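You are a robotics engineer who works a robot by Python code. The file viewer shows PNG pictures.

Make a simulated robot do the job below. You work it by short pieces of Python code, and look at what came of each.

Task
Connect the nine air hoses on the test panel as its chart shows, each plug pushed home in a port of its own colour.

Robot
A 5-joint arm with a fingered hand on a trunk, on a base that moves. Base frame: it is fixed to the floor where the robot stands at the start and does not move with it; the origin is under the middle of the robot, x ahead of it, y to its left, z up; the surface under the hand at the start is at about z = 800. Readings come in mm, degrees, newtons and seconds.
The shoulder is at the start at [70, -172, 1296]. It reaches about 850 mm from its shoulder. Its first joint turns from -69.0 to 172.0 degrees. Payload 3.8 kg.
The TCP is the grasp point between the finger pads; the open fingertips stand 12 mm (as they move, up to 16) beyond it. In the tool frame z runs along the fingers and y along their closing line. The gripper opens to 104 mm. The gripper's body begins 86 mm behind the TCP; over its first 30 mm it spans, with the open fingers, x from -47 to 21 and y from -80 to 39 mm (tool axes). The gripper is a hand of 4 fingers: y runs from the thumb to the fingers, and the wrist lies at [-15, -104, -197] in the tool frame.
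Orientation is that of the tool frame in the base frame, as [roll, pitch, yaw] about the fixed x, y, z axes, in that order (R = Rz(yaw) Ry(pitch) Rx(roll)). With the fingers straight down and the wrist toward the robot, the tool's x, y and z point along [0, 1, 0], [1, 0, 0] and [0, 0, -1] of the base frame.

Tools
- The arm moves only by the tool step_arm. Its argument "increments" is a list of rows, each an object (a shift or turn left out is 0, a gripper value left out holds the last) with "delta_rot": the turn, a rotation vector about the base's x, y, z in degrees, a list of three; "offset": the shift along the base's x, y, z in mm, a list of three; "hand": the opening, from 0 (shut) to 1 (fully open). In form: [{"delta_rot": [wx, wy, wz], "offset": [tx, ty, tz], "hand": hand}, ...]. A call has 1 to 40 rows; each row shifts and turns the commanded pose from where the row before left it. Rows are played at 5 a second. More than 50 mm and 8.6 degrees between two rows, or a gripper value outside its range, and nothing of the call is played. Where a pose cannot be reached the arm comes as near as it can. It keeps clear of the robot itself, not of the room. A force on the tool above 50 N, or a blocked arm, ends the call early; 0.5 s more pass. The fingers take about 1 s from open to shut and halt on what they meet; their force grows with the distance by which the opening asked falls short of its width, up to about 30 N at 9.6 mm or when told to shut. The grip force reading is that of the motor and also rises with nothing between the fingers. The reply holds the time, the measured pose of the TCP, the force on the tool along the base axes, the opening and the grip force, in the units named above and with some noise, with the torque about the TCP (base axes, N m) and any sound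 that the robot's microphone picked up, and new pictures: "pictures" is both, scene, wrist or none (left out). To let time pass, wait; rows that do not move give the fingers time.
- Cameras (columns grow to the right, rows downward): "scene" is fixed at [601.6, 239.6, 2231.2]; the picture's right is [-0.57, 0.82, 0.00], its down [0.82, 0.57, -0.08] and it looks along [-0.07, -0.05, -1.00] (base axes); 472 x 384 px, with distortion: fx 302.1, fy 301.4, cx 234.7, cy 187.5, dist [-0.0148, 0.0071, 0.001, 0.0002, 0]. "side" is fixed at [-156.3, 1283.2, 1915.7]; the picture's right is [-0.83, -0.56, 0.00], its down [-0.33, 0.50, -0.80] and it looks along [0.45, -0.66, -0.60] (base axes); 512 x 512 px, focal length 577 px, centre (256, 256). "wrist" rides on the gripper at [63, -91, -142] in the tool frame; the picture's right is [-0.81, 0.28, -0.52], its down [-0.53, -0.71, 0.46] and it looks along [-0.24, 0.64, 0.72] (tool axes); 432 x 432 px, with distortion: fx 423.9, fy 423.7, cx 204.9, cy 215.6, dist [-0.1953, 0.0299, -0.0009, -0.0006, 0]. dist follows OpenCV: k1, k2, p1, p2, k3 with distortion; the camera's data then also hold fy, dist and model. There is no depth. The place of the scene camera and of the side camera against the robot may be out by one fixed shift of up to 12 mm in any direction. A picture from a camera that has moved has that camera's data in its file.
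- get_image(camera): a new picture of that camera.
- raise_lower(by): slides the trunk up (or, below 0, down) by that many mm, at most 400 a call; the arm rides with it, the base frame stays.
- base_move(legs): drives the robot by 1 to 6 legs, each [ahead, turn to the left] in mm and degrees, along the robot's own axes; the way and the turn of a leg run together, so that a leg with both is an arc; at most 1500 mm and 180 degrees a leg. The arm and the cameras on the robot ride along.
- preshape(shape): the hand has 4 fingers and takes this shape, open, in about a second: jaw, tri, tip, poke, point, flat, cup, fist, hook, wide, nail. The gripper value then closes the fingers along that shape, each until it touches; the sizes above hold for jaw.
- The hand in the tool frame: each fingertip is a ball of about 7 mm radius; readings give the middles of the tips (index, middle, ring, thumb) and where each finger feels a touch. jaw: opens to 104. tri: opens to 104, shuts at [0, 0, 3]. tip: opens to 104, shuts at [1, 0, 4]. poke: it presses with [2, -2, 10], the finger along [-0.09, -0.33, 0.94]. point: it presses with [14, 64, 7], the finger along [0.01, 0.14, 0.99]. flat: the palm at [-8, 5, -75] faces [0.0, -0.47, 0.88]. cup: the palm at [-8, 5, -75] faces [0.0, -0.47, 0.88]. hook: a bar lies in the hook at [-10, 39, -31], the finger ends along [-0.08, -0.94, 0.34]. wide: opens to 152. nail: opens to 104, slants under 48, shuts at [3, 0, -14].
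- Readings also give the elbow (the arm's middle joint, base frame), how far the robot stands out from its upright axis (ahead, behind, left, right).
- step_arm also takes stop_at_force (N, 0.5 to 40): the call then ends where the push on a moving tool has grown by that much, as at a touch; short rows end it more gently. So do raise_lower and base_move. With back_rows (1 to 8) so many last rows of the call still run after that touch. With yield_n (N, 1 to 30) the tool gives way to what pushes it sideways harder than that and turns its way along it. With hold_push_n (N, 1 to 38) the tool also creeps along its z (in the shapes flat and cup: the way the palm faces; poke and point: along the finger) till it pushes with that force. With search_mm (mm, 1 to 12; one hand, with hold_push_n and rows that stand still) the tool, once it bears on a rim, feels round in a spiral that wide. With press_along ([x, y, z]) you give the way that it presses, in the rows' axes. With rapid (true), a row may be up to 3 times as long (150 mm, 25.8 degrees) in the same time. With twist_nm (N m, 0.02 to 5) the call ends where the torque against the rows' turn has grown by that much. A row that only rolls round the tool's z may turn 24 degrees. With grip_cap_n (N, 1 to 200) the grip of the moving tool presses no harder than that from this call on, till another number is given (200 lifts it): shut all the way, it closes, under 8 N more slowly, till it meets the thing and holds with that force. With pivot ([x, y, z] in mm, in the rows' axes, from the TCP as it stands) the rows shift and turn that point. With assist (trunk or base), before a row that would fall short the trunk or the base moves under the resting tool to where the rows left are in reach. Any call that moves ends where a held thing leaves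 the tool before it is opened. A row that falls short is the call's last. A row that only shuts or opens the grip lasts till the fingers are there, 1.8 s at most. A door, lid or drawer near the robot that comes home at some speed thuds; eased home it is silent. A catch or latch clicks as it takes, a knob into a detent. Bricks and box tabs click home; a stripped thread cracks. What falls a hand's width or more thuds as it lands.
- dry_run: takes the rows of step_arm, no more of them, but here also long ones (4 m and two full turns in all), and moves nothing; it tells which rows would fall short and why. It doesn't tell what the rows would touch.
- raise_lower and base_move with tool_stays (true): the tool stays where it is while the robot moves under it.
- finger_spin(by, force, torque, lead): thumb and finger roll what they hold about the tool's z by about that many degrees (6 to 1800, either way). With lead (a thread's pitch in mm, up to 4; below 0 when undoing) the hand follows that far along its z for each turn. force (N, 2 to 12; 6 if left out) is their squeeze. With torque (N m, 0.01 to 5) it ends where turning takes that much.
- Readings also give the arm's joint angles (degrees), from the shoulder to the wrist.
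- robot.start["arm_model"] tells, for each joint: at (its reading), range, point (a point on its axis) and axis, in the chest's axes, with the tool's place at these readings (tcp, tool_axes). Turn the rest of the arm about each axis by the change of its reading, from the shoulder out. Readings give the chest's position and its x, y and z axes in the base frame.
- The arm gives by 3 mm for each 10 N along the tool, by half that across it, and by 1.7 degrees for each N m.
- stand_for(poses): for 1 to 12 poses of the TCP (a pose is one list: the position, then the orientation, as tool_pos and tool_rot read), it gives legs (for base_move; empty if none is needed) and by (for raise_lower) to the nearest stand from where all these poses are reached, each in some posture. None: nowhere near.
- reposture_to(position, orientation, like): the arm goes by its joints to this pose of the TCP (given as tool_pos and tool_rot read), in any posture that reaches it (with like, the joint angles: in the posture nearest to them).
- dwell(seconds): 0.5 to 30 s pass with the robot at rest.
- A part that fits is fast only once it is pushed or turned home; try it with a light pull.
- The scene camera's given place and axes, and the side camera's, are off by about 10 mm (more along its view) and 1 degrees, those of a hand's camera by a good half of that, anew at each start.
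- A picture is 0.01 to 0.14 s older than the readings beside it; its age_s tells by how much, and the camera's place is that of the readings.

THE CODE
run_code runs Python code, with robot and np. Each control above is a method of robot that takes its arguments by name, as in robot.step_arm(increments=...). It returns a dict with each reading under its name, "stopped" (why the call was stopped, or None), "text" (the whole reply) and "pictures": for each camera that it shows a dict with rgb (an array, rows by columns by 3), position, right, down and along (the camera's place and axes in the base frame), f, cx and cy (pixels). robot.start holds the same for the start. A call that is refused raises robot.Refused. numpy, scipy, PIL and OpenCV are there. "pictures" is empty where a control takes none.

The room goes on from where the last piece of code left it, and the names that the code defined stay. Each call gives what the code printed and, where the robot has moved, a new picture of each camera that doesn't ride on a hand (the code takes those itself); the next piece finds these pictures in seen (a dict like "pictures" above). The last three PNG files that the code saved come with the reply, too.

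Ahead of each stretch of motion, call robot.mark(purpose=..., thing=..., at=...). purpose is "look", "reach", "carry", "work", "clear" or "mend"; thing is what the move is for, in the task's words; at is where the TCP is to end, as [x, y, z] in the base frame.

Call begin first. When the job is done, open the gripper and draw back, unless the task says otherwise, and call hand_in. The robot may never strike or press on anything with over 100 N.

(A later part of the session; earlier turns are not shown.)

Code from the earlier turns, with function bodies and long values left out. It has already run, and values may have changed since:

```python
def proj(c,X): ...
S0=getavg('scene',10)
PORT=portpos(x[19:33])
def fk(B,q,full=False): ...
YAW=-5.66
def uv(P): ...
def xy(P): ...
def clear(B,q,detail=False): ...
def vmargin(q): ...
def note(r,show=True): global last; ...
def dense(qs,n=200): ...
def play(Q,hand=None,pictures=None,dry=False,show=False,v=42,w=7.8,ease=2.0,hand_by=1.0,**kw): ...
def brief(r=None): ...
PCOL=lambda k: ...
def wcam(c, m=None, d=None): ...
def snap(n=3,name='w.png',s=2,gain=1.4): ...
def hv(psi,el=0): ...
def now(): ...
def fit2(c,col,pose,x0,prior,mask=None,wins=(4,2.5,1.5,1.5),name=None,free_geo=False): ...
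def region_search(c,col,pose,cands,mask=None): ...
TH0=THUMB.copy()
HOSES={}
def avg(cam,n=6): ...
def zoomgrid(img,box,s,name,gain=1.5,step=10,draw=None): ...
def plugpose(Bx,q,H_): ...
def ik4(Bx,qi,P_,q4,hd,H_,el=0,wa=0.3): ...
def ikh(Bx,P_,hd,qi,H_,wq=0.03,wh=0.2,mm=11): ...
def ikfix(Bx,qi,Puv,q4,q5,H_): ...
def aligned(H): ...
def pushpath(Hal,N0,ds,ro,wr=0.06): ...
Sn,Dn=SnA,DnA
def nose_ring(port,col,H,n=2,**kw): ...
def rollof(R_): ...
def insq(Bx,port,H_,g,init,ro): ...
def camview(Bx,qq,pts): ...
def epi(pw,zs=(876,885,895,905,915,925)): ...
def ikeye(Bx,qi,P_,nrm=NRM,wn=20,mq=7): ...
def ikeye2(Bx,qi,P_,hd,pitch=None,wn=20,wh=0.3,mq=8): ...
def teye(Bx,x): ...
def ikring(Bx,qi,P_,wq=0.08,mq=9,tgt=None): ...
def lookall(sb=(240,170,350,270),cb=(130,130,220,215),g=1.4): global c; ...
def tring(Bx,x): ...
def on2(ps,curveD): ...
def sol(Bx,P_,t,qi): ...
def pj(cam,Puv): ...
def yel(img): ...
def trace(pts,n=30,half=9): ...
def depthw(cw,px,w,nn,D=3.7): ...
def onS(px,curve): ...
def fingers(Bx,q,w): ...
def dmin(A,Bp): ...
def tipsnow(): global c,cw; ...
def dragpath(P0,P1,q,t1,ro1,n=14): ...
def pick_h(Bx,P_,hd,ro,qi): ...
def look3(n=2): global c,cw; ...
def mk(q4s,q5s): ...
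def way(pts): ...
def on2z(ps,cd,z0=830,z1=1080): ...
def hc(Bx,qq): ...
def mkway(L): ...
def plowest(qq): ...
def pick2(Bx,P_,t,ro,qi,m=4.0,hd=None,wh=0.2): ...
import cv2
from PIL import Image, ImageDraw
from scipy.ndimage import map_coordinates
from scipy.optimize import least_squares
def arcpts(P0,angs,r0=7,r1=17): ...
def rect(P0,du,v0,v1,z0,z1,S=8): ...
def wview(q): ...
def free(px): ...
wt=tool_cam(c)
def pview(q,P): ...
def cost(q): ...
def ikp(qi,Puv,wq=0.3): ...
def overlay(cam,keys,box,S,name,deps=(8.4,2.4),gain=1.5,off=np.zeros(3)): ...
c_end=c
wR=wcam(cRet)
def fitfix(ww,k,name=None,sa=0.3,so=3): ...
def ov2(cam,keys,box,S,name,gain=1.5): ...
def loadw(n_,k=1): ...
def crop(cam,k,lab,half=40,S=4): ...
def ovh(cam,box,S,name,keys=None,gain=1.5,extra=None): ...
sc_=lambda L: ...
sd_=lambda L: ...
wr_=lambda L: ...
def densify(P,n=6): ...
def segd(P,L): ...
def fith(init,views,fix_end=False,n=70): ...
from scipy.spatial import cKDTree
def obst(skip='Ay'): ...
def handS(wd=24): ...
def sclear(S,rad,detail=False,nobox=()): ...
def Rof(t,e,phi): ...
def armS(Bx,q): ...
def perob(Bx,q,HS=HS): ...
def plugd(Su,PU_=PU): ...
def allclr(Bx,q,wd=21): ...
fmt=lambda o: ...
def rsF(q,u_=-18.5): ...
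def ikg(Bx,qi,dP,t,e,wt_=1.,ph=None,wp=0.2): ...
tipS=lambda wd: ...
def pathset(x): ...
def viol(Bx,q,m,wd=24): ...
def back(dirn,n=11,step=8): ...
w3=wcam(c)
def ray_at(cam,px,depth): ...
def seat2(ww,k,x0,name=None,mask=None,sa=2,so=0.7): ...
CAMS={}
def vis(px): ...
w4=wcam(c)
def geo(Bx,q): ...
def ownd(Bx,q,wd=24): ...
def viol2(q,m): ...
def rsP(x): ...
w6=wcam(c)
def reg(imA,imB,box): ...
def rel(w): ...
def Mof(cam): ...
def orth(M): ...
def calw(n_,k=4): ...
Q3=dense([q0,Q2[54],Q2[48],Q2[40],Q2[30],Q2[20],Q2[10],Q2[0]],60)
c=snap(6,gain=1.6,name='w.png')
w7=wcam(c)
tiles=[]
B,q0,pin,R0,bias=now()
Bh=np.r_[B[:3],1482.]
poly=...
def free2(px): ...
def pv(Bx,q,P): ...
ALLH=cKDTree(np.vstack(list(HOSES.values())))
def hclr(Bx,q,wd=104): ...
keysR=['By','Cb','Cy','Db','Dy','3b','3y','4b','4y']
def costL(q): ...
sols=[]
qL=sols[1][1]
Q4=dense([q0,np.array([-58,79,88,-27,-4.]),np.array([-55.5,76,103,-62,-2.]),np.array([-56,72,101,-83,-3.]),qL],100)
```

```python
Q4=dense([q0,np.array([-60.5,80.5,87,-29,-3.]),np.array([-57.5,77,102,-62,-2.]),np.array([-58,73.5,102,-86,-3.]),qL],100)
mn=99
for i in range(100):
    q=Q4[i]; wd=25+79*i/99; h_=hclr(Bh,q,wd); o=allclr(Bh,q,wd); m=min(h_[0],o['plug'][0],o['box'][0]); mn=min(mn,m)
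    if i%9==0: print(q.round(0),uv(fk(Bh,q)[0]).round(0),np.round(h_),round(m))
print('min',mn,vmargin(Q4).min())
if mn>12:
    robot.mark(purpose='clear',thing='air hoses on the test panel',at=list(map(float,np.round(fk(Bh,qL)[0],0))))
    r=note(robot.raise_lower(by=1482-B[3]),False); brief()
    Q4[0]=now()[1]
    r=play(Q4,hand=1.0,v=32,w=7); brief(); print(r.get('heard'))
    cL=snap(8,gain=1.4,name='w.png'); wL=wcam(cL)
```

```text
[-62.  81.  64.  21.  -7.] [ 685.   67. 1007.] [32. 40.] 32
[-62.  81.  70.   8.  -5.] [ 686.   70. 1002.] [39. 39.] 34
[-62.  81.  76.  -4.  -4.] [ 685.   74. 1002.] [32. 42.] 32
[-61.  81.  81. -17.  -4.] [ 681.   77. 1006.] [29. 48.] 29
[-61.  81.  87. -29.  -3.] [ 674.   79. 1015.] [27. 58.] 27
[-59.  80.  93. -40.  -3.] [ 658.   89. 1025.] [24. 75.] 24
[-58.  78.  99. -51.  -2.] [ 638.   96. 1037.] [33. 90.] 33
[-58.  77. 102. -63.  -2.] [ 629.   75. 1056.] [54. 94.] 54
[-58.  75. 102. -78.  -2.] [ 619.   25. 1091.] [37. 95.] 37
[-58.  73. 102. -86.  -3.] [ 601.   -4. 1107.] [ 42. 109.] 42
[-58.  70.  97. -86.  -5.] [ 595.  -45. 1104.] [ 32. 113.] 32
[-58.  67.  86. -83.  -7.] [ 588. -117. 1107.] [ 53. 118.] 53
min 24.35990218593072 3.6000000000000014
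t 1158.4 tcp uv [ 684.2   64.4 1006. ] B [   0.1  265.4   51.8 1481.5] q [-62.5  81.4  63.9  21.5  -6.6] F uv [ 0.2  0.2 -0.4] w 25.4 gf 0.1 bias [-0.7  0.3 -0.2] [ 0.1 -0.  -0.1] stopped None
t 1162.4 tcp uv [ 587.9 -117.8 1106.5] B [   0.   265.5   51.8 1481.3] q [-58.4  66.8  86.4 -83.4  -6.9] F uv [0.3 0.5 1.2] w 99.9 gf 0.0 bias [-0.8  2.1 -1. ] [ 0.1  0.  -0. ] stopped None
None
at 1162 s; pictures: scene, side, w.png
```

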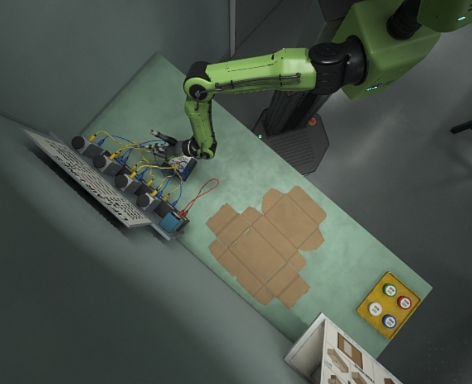

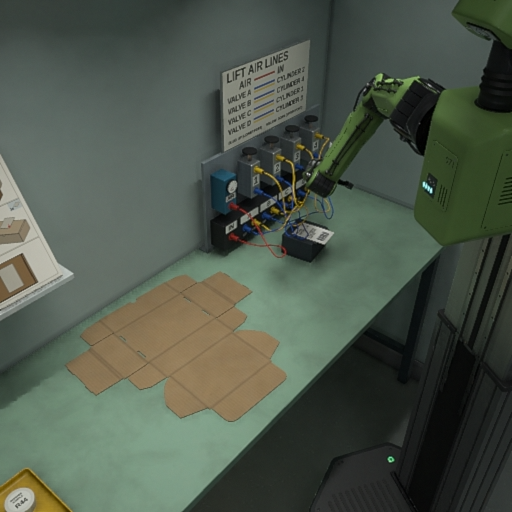

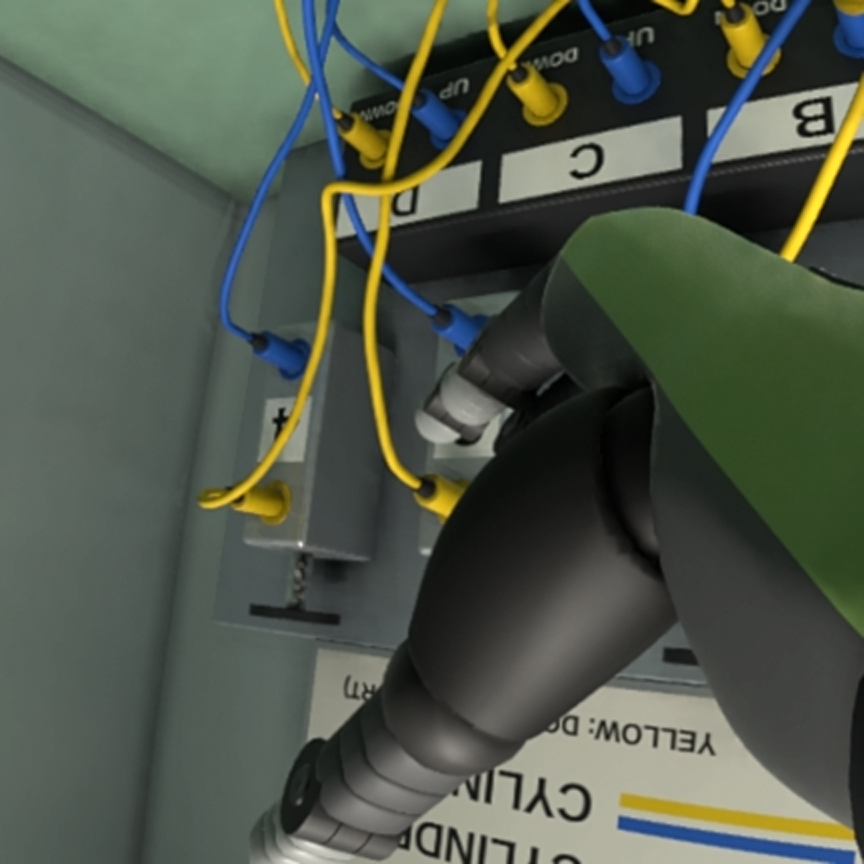

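```python
for k in ('By','Cb','Cy','Db','Dy','3b','3y','4b','4y'):
    try:
        f_=seat2(wL,k,[9,0,0,0,0],None,TH0+[300,300],sa=2.5,so=1.5)
        if f_: print('    rear px - nominal',(proj(wL,f_['X']-13.3*f_['a'])-proj(wL,PORT[k]+xy([-26.2,0,0]))).round(1))
    except Exception as e: print(k,'err',e)
overlay(wL,['By','Cb','Cy','Db','Dy'],(155,0,432,100),5,'w2.png',deps=(9.1,),gain=1.7)
overlay(wL,['3b','3y','4b','4y'],(90,140,260,275),6,'h1.png',deps=(9.1,),gain=1.7)
Dn['rgb']=avg('side',8)['rgb']; Sn['rgb']=avg('scene',8)['rgb']
zoomgrid(Dn['rgb'],(205,105,345,270),6,'a.png',gain=1.8,step=20)
```

```text
By (array([ 4.4, -0.8,  0.2, -2.3, -7.9]), array([1.7, 0.4, 1.4, 0.5, 1.1]), 87, 95, 0.37)
    rear px - nominal [-1.5 -0.9]
Cb (array([ 8.4, -0.8,  0.4, -1.5, -0.5]), array([1.7, 0.7, 1.3, 1. , 1.6]), 77, 77, 0.23)
    rear px - nominal [-0.5  0.7]
Cy (array([12.5, -0.3,  1.1,  4. ,  5.3]), array([1.5, 0.8, 1.2, 1.1, 0.9]), 76, 77, 0.42)
    rear px - nominal [0.9 2.7]
Db (array([ 6.9, -0.3,  0.9,  2.9,  3.8]), array([1.4, 1. , 1.1, 1.1, 1. ]), 76, 91, 0.32)
    rear px - nominal [-1.7 -0.5]
Dy (array([ 7.8, -0.5,  0.5, -3. ,  1.7]), array([1.3, 1.1, 1. , 1.7, 1.5]), 77, 77, 0.27)
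    rear px - nominal [-0.2 -0.2]
3b (array([ 4.3, -0.7,  0.2, -7.9, -3.9]), array([1.9, 1.2, 0.8, 0.6, 0.7]), 89, 96, 0.37)
    rear px - nominal [-1.5 -0.6]
3y (array([ 7.7, -0.4, -0.7, -3.8,  4.1]), array([2.2, 1.4, 0.4, 1.4, 0.7]), 84, 89, 0.31)
    rear px - nominal [ 0.3 -2.2]
4b (array([10.3,  0.4,  0.4,  5.5,  4. ]), array([1.4, 1.4, 0.6, 1.1, 1. ]), 80, 91, 0.32)
    rear px - nominal [0.8 0.2]
4y (array([11.6,  0.4,  0.7,  2.1, -2.5]), array([1.5, 1.5, 0.3, 2.4, 0.9]), 48, 57, 0.41)
    rear px - nominal [2.1 2. ]
at 1162 s; pictures: w2.png, h1.png, a.png
```

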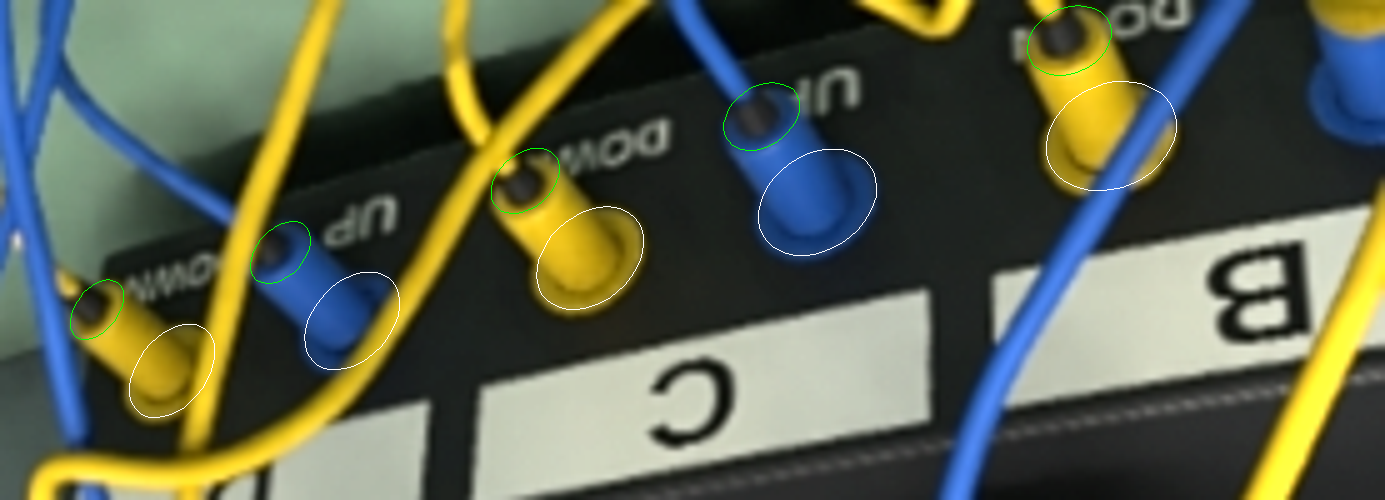

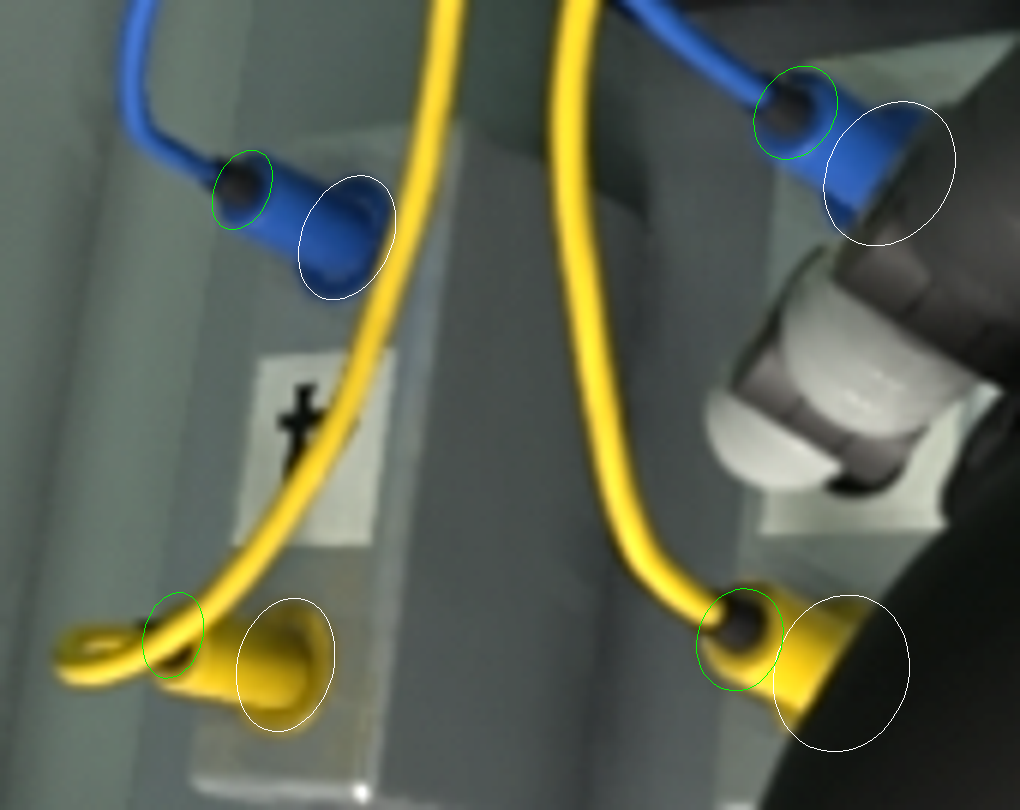

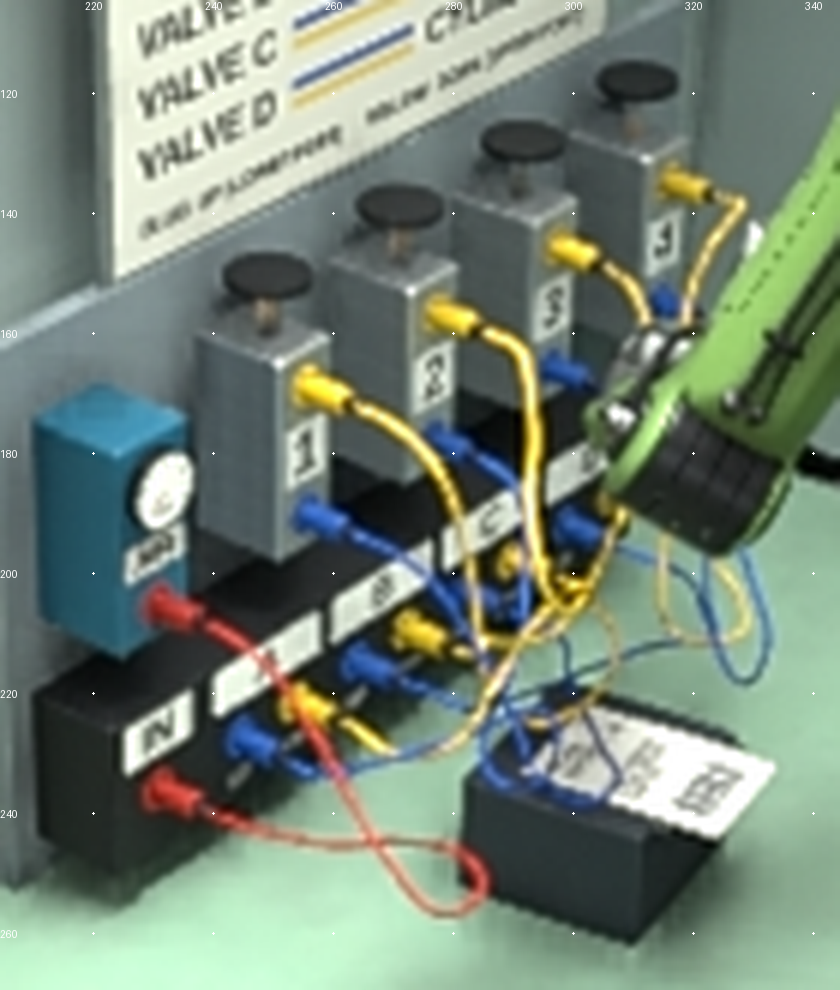

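```python
def chrom(img,col):
    R_,G_,B_=[np.asarray(img,float)[...,i] for i in range(3)]
    return {'b':B_-R_,'y':0.5*(R_+G_)-B_,'r':R_-0.5*(G_+B_)}[col]
def ringshift(cam,k):
    col=PCOL(k); C_=chrom(cam['rgb'],col); P=PORT[k]; ang=np.linspace(0,2*np.pi,72,endpoint=False)
    circ_=lambda u_,r_:np.array([P+xy([u_,r_*np.cos(a),r_*np.sin(a)]) for a in ang])
    hl=cv2.convexHull(proj(cam,np.vstack([circ_(0,11.3),circ_(1.5,11.3)])).astype(np.float32))[:,0]
    ph=cv2.convexHull(proj(cam,np.vstack([circ_(0,7),circ_(-34,9.5)])).astype(np.float32))
    E=densify(np.vstack([hl,hl[:1]]),2)[:-1]; cen=hl.mean(0); Tn=np.roll(E,-2,0)-np.roll(E,2,0); N=np.c_[Tn[:,1],-Tn[:,0]]; N/=np.linalg.norm(N,axis=1)[:,None]; N*=np.sign(((E-cen)*N).sum(1))[:,None]
    keep=np.array([cv2.pointPolygonTest(ph,(float(x),float(y)),True)<-1.5 for x,y in E]); E,N=E[keep],N[keep]
    sc=np.linalg.norm(hl-cen,axis=1).max()/11.3; sh=np.zeros(2)
    samp=lambda X:map_coordinates(C_,[X[...,1],X[...,0]],order=1,cval=np.nan)
    best=(-1e9,None)
    for dx in np.arange(-7,7.1,0.5):
        for dy in np.arange(-7,7.1,0.5):
            s_=np.nanmean(np.clip(samp(E+[dx,dy]-1.4*N)-samp(E+[dx,dy]+1.4*N),-30,45))
            if s_>best[0]: best=(s_,np.array([dx,dy]))
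    if best[1] is None: return None
    sh=best[1]; ts=np.arange(-2.5,3.01,0.1); A=[];b=[]
    for e_,n_ in zip(E,N):
        v=samp(e_+sh+ts[:,None]*n_)
        if not np.isfinite(v).all(): continue
        hi,lo=v[:8].mean(),v[-8:].mean()
        if hi-lo<15 or lo>0.45*hi+5: continue
        i=np.where(v>(hi+lo)/2)[0].max(); A.append([n_[0],n_[1],1]); b.append(ts[i])
    if len(b)<20: return None
    A=np.array(A);b=np.array(b); o=least_squares(lambda x:np.r_[(A@x-b)/0.3,x[2]/0.15],[0,0,0],loss='soft_l1').x
    return sh+o[:2],len(b)
def rearobs(cam,k):
    rs_=ringshift(cam,k)
    if rs_ is None: return None
    cam2=dict(cam); cam2['cx']=cam['cx']+rs_[0][0]; cam2['cy']=cam['cy']+rs_[0][1]
    col=PCOL(k); pose=lambda x:(PORT[k]+xy([x[0]-21.3,x[1],x[2]]),hv(YAW+x[3],x[4]))
    x0=region_search(cam2,col,pose,[[d,0,0,a,b] for d in (6,9) for a in (-4,0,4) for b in (-4,0,4)],TH0+[300,300])
    f_=fit2(cam2,col,pose,x0,lambda x:[x[1]/0.5,x[2]/0.5,x[3]/5,x[4]/5],TH0+[300,300],name=None)
    if f_ is None or f_['n']<35: return None
    P=PORT[k]+xy([-26.2,0,0]); J=np.array([proj(cam2,P+xy(e))-proj(cam2,P) for e in np.eye(3)]).T
    return proj(cam2,f_['X']-13.3*f_['a'])-proj(cam2,P),J,f_['x']
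VW={'now':wL,'end':wcam(c_end),'ret':wR}
for n_ in (2674,2680,2768,2784,2796,2803,2825,2860,2867,2905,3281,3302,3308,3318): VW[n_]=calw(n_,2)
OBS={}
for k in ['By','Cb','Cy','Db','Dy','3b','3y','4b','4y','1b','1y','2b','2y','Bb']:
    OBS[k]={}
    for nm,cam in VW.items():
        dd=PORT[k]-cam['position']
        if dd@cam['along']<0.75*np.linalg.norm(dd) or np.linalg.norm(dd)>520: continue
        if not (vis(proj(cam,PORT[k])) or (nm=='now')) or not (5<proj(cam,PORT[k]+xy([-30,0,0]))).all(): continue
        try: o=rearobs(cam,k)
        except Exception as e: o=None
        if o: OBS[k][nm]=o
    if len(OBS[k])>=2:
        A=np.vstack([o[1] for o in OBS[k].values()]); b=np.concatenate([o[0] for o in OBS[k].values()])
        x=least_squares(lambda x:np.r_[(A@x-b)/0.5,x[1:]/3],[0,0,0],loss='soft_l1').x; cov=np.linalg.inv(A.T@A/0.25+np.diag([0,1/9,1/9]))
        print(k,'du dv dz',x.round(1),'sd',np.sqrt(np.diag(cov)).round(1),{nm:(o[0]-o[1]@x).round(1).tolist() for nm,o in OBS[k].items()})
    else: print(k,{nm:(o[0].round(1),o[2].round(1)) for nm,o in OBS[k].items()})
```

```text
By du dv dz [0.4 0.1 0.7] sd [0.3 0.1 0.4] {'end': [-1.2, -0.7], 2674: [0.5, 0.9], 2680: [0.4, 0.8], 2860: [-0.2, -4.6], 2867: [0.6, 1.8], 2905: [-0.1, -1.0], 3308: [-1.4, -0.2]}
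Cb du dv dz [ 1.  -0.   0.1] sd [0.4 0.2 0.4] {'now': [-0.2, -0.4], 2674: [-0.1, 0.0], 2680: [0.3, 0.2], 2784: [-0.1, -0.2], 2796: [0.4, 0.2], 2803: [0.1, -0.1], 2825: [-0.0, 0.9], 2860: [-0.5, 0.9], 2867: [-0.1, -0.4], 2905: [0.2, -0.3]}
Cy du dv dz [0.4 0.9 2.2] sd [0.5 0.4 0.6] {'now': [0.4, 0.4], 2768: [0.0, -0.5], 2784: [-0.3, -0.1], 2796: [-0.1, -0.1], 2803: [-0.1, -0.1], 2825: [-0.0, 0.4], 2860: [0.2, -0.7], 2905: [0.4, 1.0]}
Db du dv dz [-0.8 -0.   0.4] sd [0.7 0.8 1. ] {'now': [-1.3, -0.4], 2768: [0.2, 1.3], 2784: [0.1, -0.8], 2796: [0.1, 0.1], 2803: [0.0, -0.1], 2825: [-0.3, 6.5]}
Dy du dv dz [ 2.  -1.5 -2.3] sd [0.8 1.  1. ] {'now': [-3.2, -0.2], 2768: [0.1, 0.1], 2784: [-0.4, 0.2], 2796: [0.3, -0.0], 2803: [0.3, -0.0], 2825: [0.0, 0.3]}
3b du dv dz [0.7 0.8 0.9] sd [0.8 0.7 0.6] {'now': [2.5, 1.2], 2768: [0.3, -0.4], 2784: [-0.6, -1.5], 2796: [-0.1, 0.2], 2803: [-0.0, 0.3], 2825: [0.1, -0.6]}
3y du dv dz [-12.5  15.5   3.7] sd [1.5 1.3 0.5] {'now': [-0.0, 3.4], 2768: [0.2, -0.3]}
4b du dv dz [ 1.8  0.2 -0.4] sd [1.4 1.8 0.9] {'now': [0.1, -0.1], 2768: [-0.1, 0.0]}
4y {'now': (array([2.4, 1.9]), array([12.9,  0.1, -0.2,  5.7, -5.1]))}
1b du dv dz [ 0.7 -0.1 -0.3] sd [0.5 0.4 0.4] {'end': [0.2, 0.3], 'ret': [-0.3, -0.1]}
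1y {'end': (array([0.7, 0.2]), array([14.1, -0.3,  0.6,  7.5,  8.5]))}
2b du dv dz [0.4 1.2 0.5] sd [0.4 0.2 0.4] {'ret': [-0.2, -0.1], 2825: [-0.0, 1.4], 3281: [-0.2, -0.1], 3302: [0.1, -0.0], 3308: [0.1, -0.1], 3318: [0.0, 0.1]}
2y du dv dz [0.7 0.  0.2] sd [0.4 0.2 0.2] {'end': [0.6, -0.1], 'ret': [0.3, 0.0], 2825: [-0.4, -1.3]}
Bb du dv dz [ 1.6  0.2 -0.3] sd [0.3 0.2 0.4] {'end': [0.2, 1.2], 2674: [0.0, -0.4], 2860: [-0.3, -2.0], 2905: [0.6, 1.1], 3302: [-0.0, -0.4], 3308: [-0.0, 0.8], 3318: [-0.2, 0.1]}
at 1162 s; pictures: none, as the robot has not moved
```

```python
def solve(k,views,lab):
    O={}
    for nm,cam in views.items():
        try: o=rearobs(cam,k)
        except Exception as e: o=None
        if o: O[nm]=o
    if not O: print(lab,'none'); return
    A=np.vstack([o[1] for o in O.values()]); b=np.concatenate([o[0] for o in O.values()])
    x=least_squares(lambda x:np.r_[(A@x-b)/0.5,x[1:]/2.5],[0,0,0],loss='soft_l1').x; cov=np.linalg.inv(A.T@A/0.25+np.diag([1e-4,1/6,1/6]))
    print(lab,'du dv dz',x.round(1),'sd',np.sqrt(np.diag(cov)).round(1),{nm:(o[0].round(1).tolist(),o[2][[0,3,4]].round(0).tolist()) for nm,o in O.items()})
solve('Ay',{n_:calw(n_,2) for n_ in (2508,2515,2553,2627,2642,2647,2653)},'Ay seated')
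solve('Ay',{**{n_:VW[n_] for n_ in (3281,3302,3308,3318,'ret','end')}},'Ay loosened')
L=[];prev=None
for n_,cam in CAMS.items():
    dd=PORT['Db']-cam['position']
    if n_<150 or dd@cam['along']<0.75*np.linalg.norm(dd) or np.linalg.norm(dd)>420: continue
    px=proj(cam,PORT['Db']+xy([-10,0,0]))
    if vis(px) and (prev is None or np.abs(dd-prev).max()>10): L.append((n_,int(np.linalg.norm(dd)),uv(-dd).round(0).tolist())); prev=dd
print(L)
```

```text
Ay seated du dv dz [1.  0.3 0.6] sd [0.2 0.1 0.2] {2508: ([1.0, 1.1], [9.0, -1.0, -3.0]), 2515: ([1.4, 2.2], [10.0, -1.0, -1.0]), 2553: ([1.3, 2.2], [9.0, -2.0, -2.0]), 2627: ([0.9, 1.3], [9.0, 2.0, -4.0]), 2642: ([0.8, 1.3], [9.0, 3.0, -4.0]), 2647: ([0.9, 1.4], [9.0, 1.0, -3.0]), 2653: ([0.4, 1.4], [9.0, 3.0, -3.0])}
Ay loosened du dv dz [-0.7  1.5 -1.3] sd [0.3 0.3 0.5] {3281: ([-0.4, -1.9], [6.0, 2.0, -0.0]), 3302: ([0.4, -2.0], [7.0, -1.0, -0.0]), 3308: ([0.5, -1.7], [7.0, -2.0, 2.0]), 3318: ([0.1, -1.6], [7.0, 1.0, 1.0]), 'ret': ([-0.1, -1.5], [7.0, 0.0, 2.0]), 'end': ([0.5, -2.2], [6.0, -6.0, -1.0])}
[(232, 305, [-213.0, 3.0, 218.0]), (239, 282, [-175.0, 4.0, 222.0]), (262, 285, [-163.0, -1.0, 235.0]), (268, 281, [-172.0, 1.0, 223.0]), (278, 273, [-157.0, 1.0, 224.0]), (304, 287, [-246.0, -101.0, 108.0]), (319, 185, [-92.0, 10.0, 161.0]), (356, 192, [-161.0, -4.0, 106.0]), (365, 165, [-144.0, 11.0, 81.0]), (373, 172, [-139.0, 6.0, 101.0]), (391, 175, [-141.0, -6.0, 105.0]), (400, 163, [-144.0, -11.0, 76.0]), (407, 190, [-99.0, -9.0, 163.0]), (432, 212, [-185.0, -27.0, 102.0]), (441, 196, [-180.0, 1.0, 79.0]), (459, 189, [-87.0, -5.0, 168.0]), (469, 183, [-72.0, -4.0, 169.0]), (486, 194, [-97.0, -3.0, 168.0]), (493, 182, [-93.0, -6.0, 157.0]), (507, 180, [-79.0, -4.0, 163.0]), (571, 324, [-129.0, 58.0, 291.0]), (880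, 172, [-120.0, 92.0, 83.0]), (990, 362, [-64.0, 139.0, 329.0]), (1003, 364, [-53.0, 133.0, 335.0]), (1019, 358, [-113.0, 122.0, 318.0]), (1041, 358, [-99.0, 120.0, 323.0]), (1754, 192, [-174.0, -29.0, 76.0]), (1766, 181, [-158.0, -10.0, 90.0]), (1773, 183, [-160.0, -20.0, 86.0]), (2768, 395, [-209.0, 212.0, 262.0]), (2784, 376, [-189.0, 179.0, 272.0]), (2796, 372, [-179.0, 183.0, 271.0])]
at 1162 s; pictures: none, as the robot has not moved
```

```python
for lab,ids in (('early',(232,239,262,268,278,304)),('Dy time',(319,356,365,373,391,400,407)),('later',(432,441,459,469,486,493,507)),('880+',(571,880,990,1003,1019,1041)),('1754',(1754,1766,1773)),('2768',(2768,2784,2796))):
    solve('Db',{n_:calw(n_,2) for n_ in ids},lab)
sheet=Image.new('RGB',(1280,960))
items=[(calw(n_,2),'Db',str(n_)) for n_ in (239,278,319,407,469,507,880,1019,1766,2784,2796)]+[(wL,'Db','now')]
for i,(cam,k,lab) in enumerate(items): sheet.paste(crop(cam,k,lab,half=53 if np.linalg.norm(cam['position']-PORT[k])<230 else 32,S=3 if np.linalg.norm(cam['position']-PORT[k])<230 else 5),((i%4)*320,(i//4)*320))
sheet.save('a.png')
```

```text
early du dv dz [0.9 0.2 1.3] sd [0.3 0.1 0.4] {232: ([0.9, 1.8], [9.0, -1.0, -5.0]), 239: ([1.0, 2.1], [9.0, -1.0, -4.0]), 262: ([0.6, 2.1], [10.0, -0.0, -3.0]), 268: ([0.9, 2.3], [10.0, -1.0, -4.0]), 278: ([0.8, 2.3], [10.0, -0.0, -3.0]), 304: ([-0.3, -2.7], [9.0, 2.0, -4.0])}
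Dy time du dv dz [0.9 0.1 1.2] sd [0.2 0.1 0.2] {319: ([-3.3, -0.3], [10.0, -0.0, -2.0]), 356: ([-2.4, -3.0], [9.0, 0.0, -4.0]), 365: ([-2.1, -3.9], [9.0, 1.0, -3.0]), 373: ([-2.3, -2.9], [9.0, 0.0, -3.0]), 391: ([-1.8, -3.2], [9.0, 1.0, -3.0]), 400: ([-1.9, -3.8], [9.0, 2.0, -3.0]), 407: ([-3.2, -0.0], [10.0, 0.0, -2.0])}
later du dv dz [0.9 0.1 1.2] sd [0.2 0.1 0.2] {432: ([-1.4, -3.1], [10.0, 0.0, -3.0]), 441: ([-1.3, -3.1], [9.0, 2.0, -4.0]), 459: ([-3.0, -0.2], [10.0, 1.0, -2.0]), 469: ([-2.7, 0.5], [9.0, -0.0, -2.0]), 486: ([-3.2, 0.1], [10.0, 0.0, -1.0]), 493: ([-3.8, -0.1], [10.0, 0.0, -2.0]), 507: ([-3.0, -0.2], [10.0, 0.0, -2.0])}
880+ du dv dz [ 0.4 -1.7 -2.2] sd [0.2 0.2 0.3] {571: ([-0.1, 0.9], [8.0, 0.0, 2.0]), 880: ([7.0, 1.9], [6.0, 6.0, 5.0]), 990: ([0.0, -0.9], [9.0, 2.0, 2.0]), 1003: ([-0.6, -1.1], [9.0, 2.0, -1.0]), 1019: ([0.5, -1.0], [8.0, 2.0, 3.0]), 1041: ([0.3, -1.1], [8.0, 3.0, 3.0])}
1754 du dv dz [ 1.4 -0.9 -1.7] sd [1.3 0.2 0.8] {1754: ([-3.8, 0.9], [7.0, 3.0, 0.0]), 1766: ([-3.1, 0.5], [8.0, 2.0, 2.0]), 1773: ([-3.2, 0.6], [7.0, 3.0, -2.0])}
2768 du dv dz [-0.7  0.2  0.5] sd [1.2 1.3 1.8] {2768: ([-0.2, 0.9], [10.0, 6.0, 5.0]), 2784: ([-0.2, -1.4], [7.0, 1.0, 3.0]), 2796: ([-0.3, -0.5], [8.0, 0.0, 0.0])}
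at 1162 s; pictures: a.png
```

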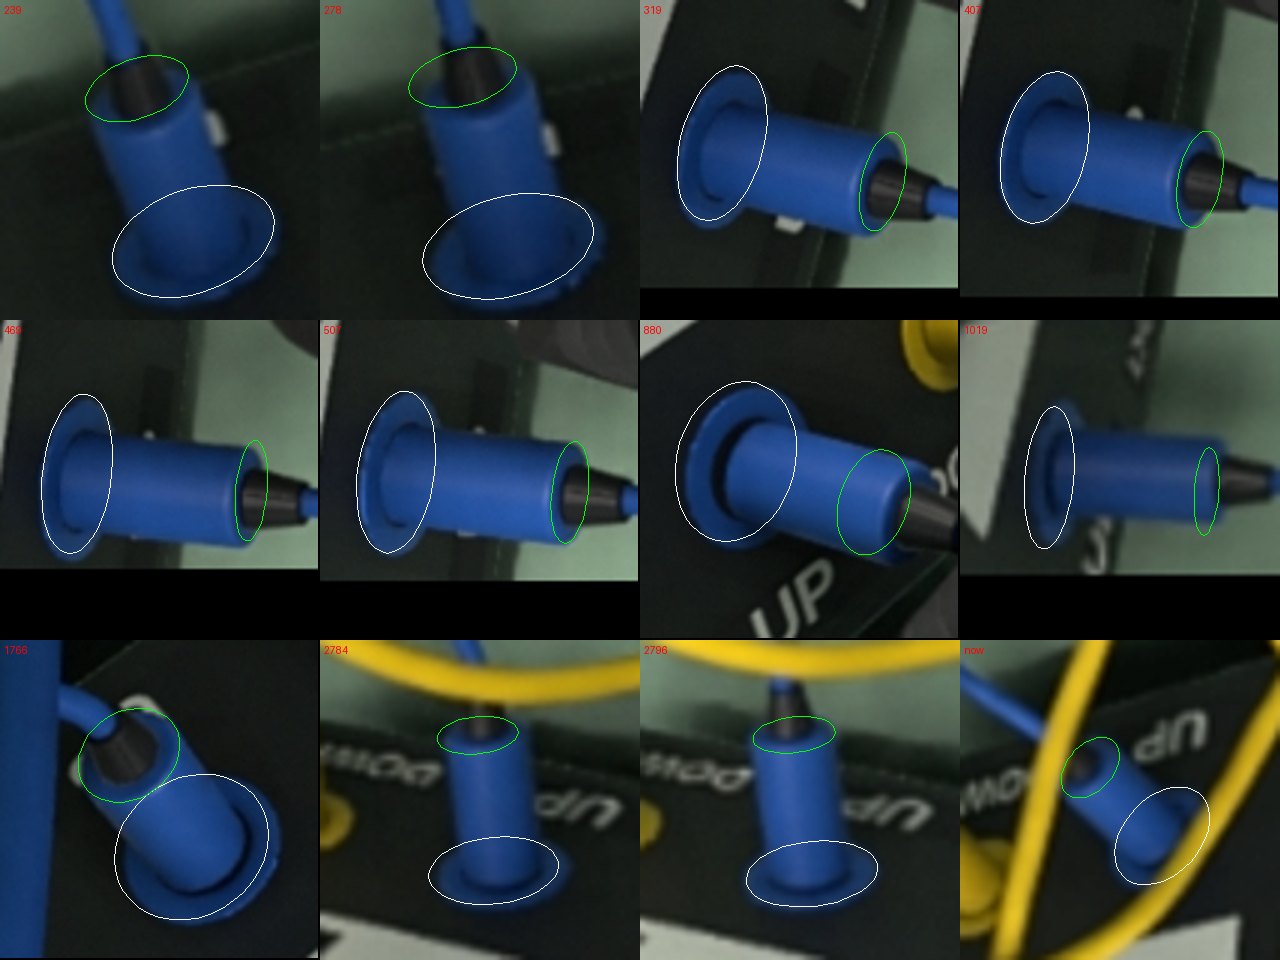

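```python
def obsall(k,views):
    O={}
    for nm,cam in views.items():
        try: o=rearobs(cam,k)
        except Exception as e: o=None
        if o: O[nm]=o
    return O
def lsq(O,lab):
    A=np.vstack([o[1] for o in O.values()]); b=np.concatenate([o[0] for o in O.values()])
    x=least_squares(lambda x:np.r_[(A@x-b)/0.4,x[1:]/3],[0,0,0],loss='soft_l1').x; cov=np.linalg.inv(A.T@A/0.16+np.diag([1e-4,1/9,1/9]))
    print(lab,'du dv dz',x.round(2),'sd',np.sqrt(np.diag(cov)).round(2),{nm:(o[0]-o[1]@x).round(1).tolist() for nm,o in O.items()})
OD=obsall('Db',{**{n_:calw(n_,3) for n_ in (571,880,990,1003,1019,1041,1754,1766,1773,2768,2784,2796,2803)},'now':wL})
lsq(OD,'all since')
lsq({k:v for k,v in OD.items() if k in (990,1003,1019,1041,1754,1766,1773)},'990-1773')
lsq({k:v for k,v in OD.items() if k in (1754,1766,1773,2784,2796,2803,'now')},'1754-now')
for nm,o in OD.items(): print(nm,o[0].round(1),o[1].round(2).tolist())
```

```text
all since du dv dz [ 0.23 -1.1  -1.07] sd [0.12 0.07 0.12] {571: [-1.1, 1.7], 880: [5.0, 0.8], 990: [-2.2, -0.6], 1003: [-0.7, -0.3], 1019: [0.1, -0.2], 1041: [0.2, -0.3], 1754: [-0.2, -0.1], 1766: [0.3, 0.3], 1773: [0.5, 0.0], 2768: [0.1, 1.4], 2784: [-0.1, -0.8], 2796: [0.1, -0.0], 2803: [0.1, -0.2], 'now': [-1.1, 0.1]}
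990-1773 du dv dz [ 0.46 -1.09 -1.11] sd [0.17 0.08 0.15] {990: [-1.9, -0.6], 1003: [-0.4, -0.3], 1019: [0.4, -0.2], 1041: [0.4, -0.3], 1754: [-0.3, -0.3], 1766: [0.2, 0.0], 1773: [0.3, -0.2]}
1754-now du dv dz [-0.04 -1.07 -0.83] sd [0.21 0.08 0.17] {1754: [-0.5, -0.0], 1766: [0.2, 0.3], 1773: [0.2, 0.1], 2784: [0.0, -0.7], 2796: [0.3, 0.2], 2803: [0.2, -0.1], 'now': [-0.9, 0.0]}
571 [-0.1  0.9] [[-1.01, -0.91, -0.22], [-0.8, 1.02, -0.51]]
880 [7.1 1.5] [[-1.91, -1.69, -0.59], [-0.57, 1.41, -2.16]]
990 [-2.1 -1.4] [[-1.19, -0.31, -0.04], [-0.26, 1.1, -0.51]]
1003 [-0.6 -1.1] [[-1.19, -0.27, -0.02], [-0.24, 1.11, -0.47]]
1019 [ 0.4 -1. ] [[-1.23, -0.22, -0.3], [-0.1, 1.19, -0.5]]
1041 [ 0.3 -1.1] [[-1.24, -0.13, -0.28], [-0.03, 1.2, -0.47]]
1754 [-3.8  0.8] [[0.69, 1.67, 1.77], [1.09, -1.87, 1.31]]
1766 [-3.2  0.6] [[0.87, 2.11, 1.34], [1.29, -1.61, 1.65]]
1773 [-3.2  0.6] [[0.79, 1.99, 1.52], [1.29, -1.71, 1.52]]
2768 [-0.2  0.9] [[0.31, 0.92, -0.56], [0.94, 0.07, 0.62]]
2784 [-0.5 -1.3] [[0.13, 1.02, -0.62], [1.07, 0.2, 0.52]]
2796 [-0.3 -0.5] [[0.14, 1.02, -0.65], [1.1, 0.19, 0.51]]
2803 [-0.3 -0.7] [[0.13, 1.02, -0.65], [1.1, 0.2, 0.5]]
now [-1.8 -0.4] [[0.57, 0.85, -0.11], [0.54, -0.26, 0.85]]
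at 1162 s; pictures: none, as the robot has not moved
```

```python
B,q0,pin,R0,bias=now()
def costR(q):
    h_,pn=hclr(B,q); return np.r_[max(0,150-h_)/4,max(0,260-pn)/6,max(0,10-vmargin(q[None])[0]),(q-q0)/12]
qZ=least_squares(costR,q0+np.array([0,-8,10,0,0]),diff_step=1e-3).x
Q5=dense([q0,qZ],30)
for q in list(Q5[::6])+[qZ]: print(q.round(0),uv(fk(B,q)[0]).round(0),np.round(hclr(B,q)),clear(B,q,True))
play(Q5,dry=True,v=38,w=7)
```

```text
[-58.  67.  86. -83.  -7.] [ 589. -120. 1107.] [ 53. 117.] {}
[-58.  63.  84. -87.  -7.] [ 559. -152. 1110.] [ 74. 147.] {}
[-58.  60.  81. -91.  -7.] [ 526. -181. 1113.] [ 99. 178.] {}
[-57.  56.  78. -94.  -7.] [ 490. -206. 1117.] [126. 208.] {}
[-57.  53.  75. -98.  -7.] [ 452. -226. 1120.] [134. 240.] {}
[ -56.   50.   73. -101.   -7.] [ 418. -240. 1123.] [149. 268.] {}
7 rows; every row is in reach
at 1162 s; pictures: scene, side
```

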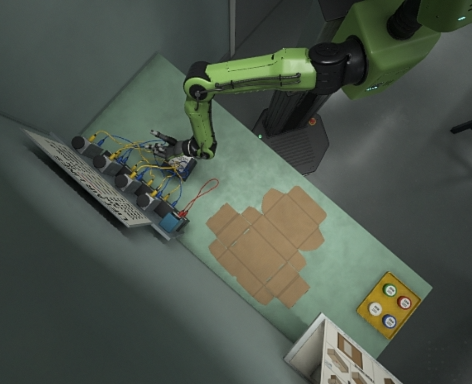

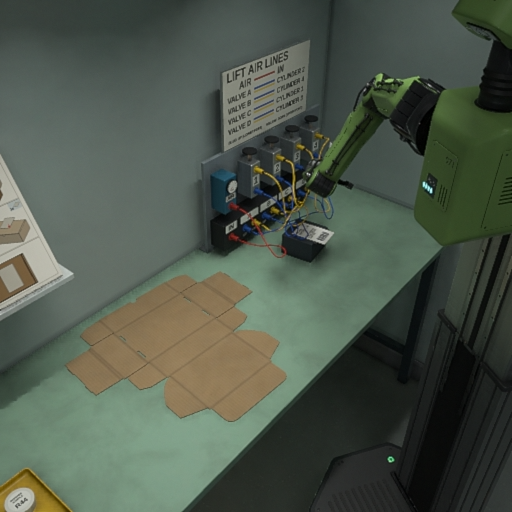

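```python
robot.mark(purpose='clear',thing='air hoses on the test panel',at=list(map(float,np.round(fk(B,qZ)[0],0))))
r=play(Q5,v=38,w=7); brief(); print(r.get('heard'))
Dn['rgb']=avg('side',8)['rgb']; Sn['rgb']=avg('scene',8)['rgb']
zoomgrid(Dn['rgb'],(200,35,350,270),5,'a.png',gain=1.7,step=20)
A0=np.asarray(S0['rgb'],float); A1=np.asarray(Sn['rgb'],float)
Image.fromarray(np.clip(np.hstack([A0,A1])*1.3,0,255).astype(np.uint8)).resize((1416,576),Image.BICUBIC).save('b.png')
cZ=snap(4,gain=1.4,name='w.png')
```

```text
t 1164.2 tcp uv [ 417.2 -237.9 1124.2] B [  -0.2  265.5   51.8 1481.3] q [ -56.5   50.1   73.  -100.8   -7.3] F uv [ 0.  -0.5 -0.4] w 99.9 gf 0.1 bias [0.1 1.9 0.3] [-0.  -0.   0.1] stopped None
None
at 1164 s; pictures: scene, side, a.png, b.png, w.png
```

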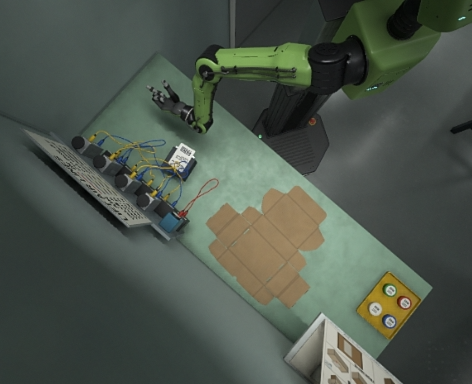

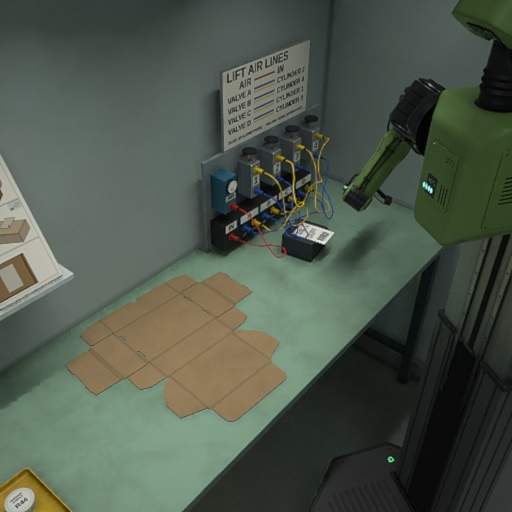

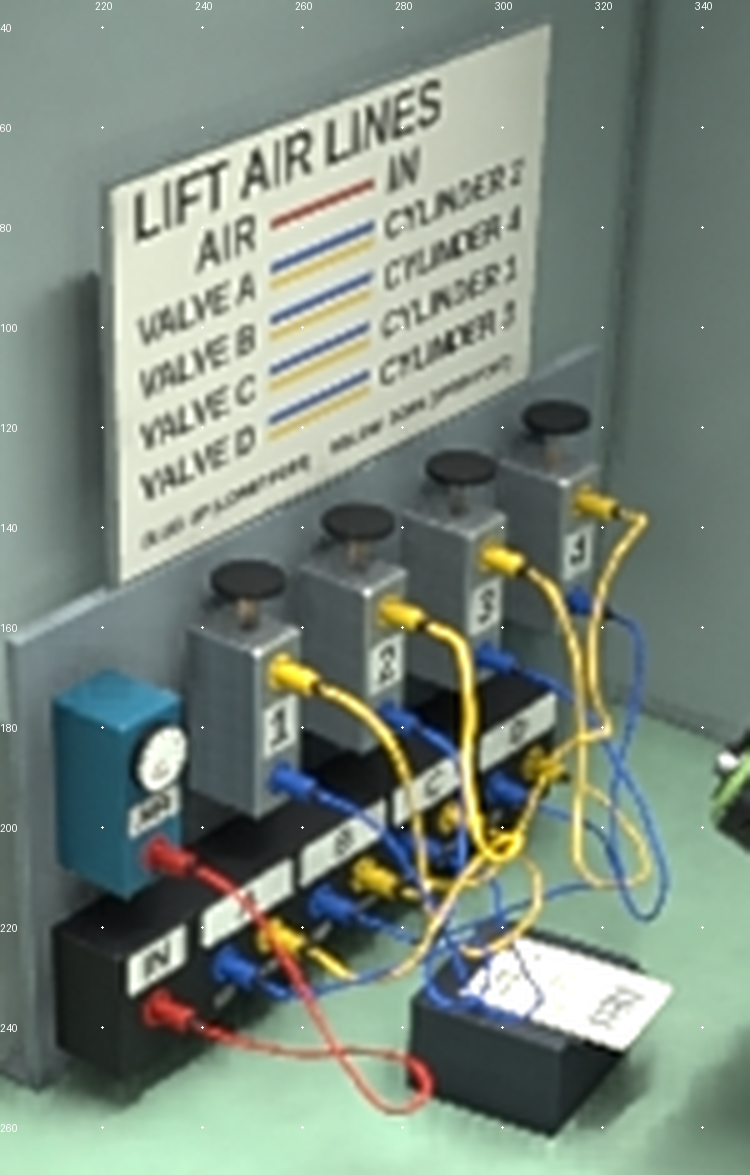

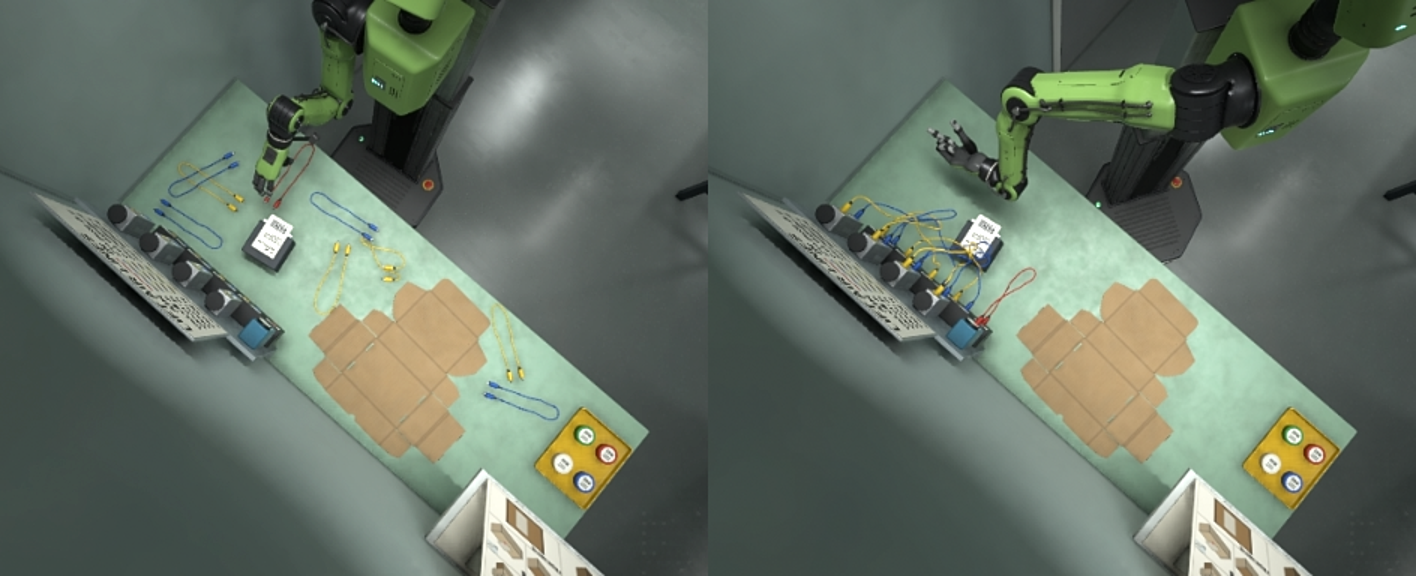

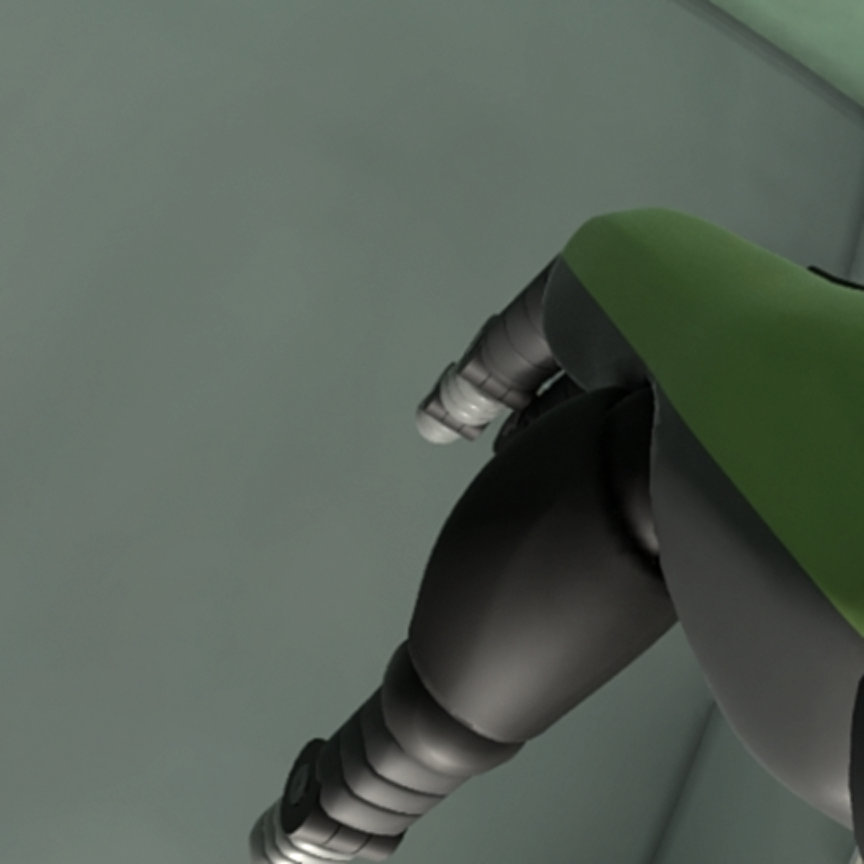

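Request:
hand_in()

```text
Handed in.
```

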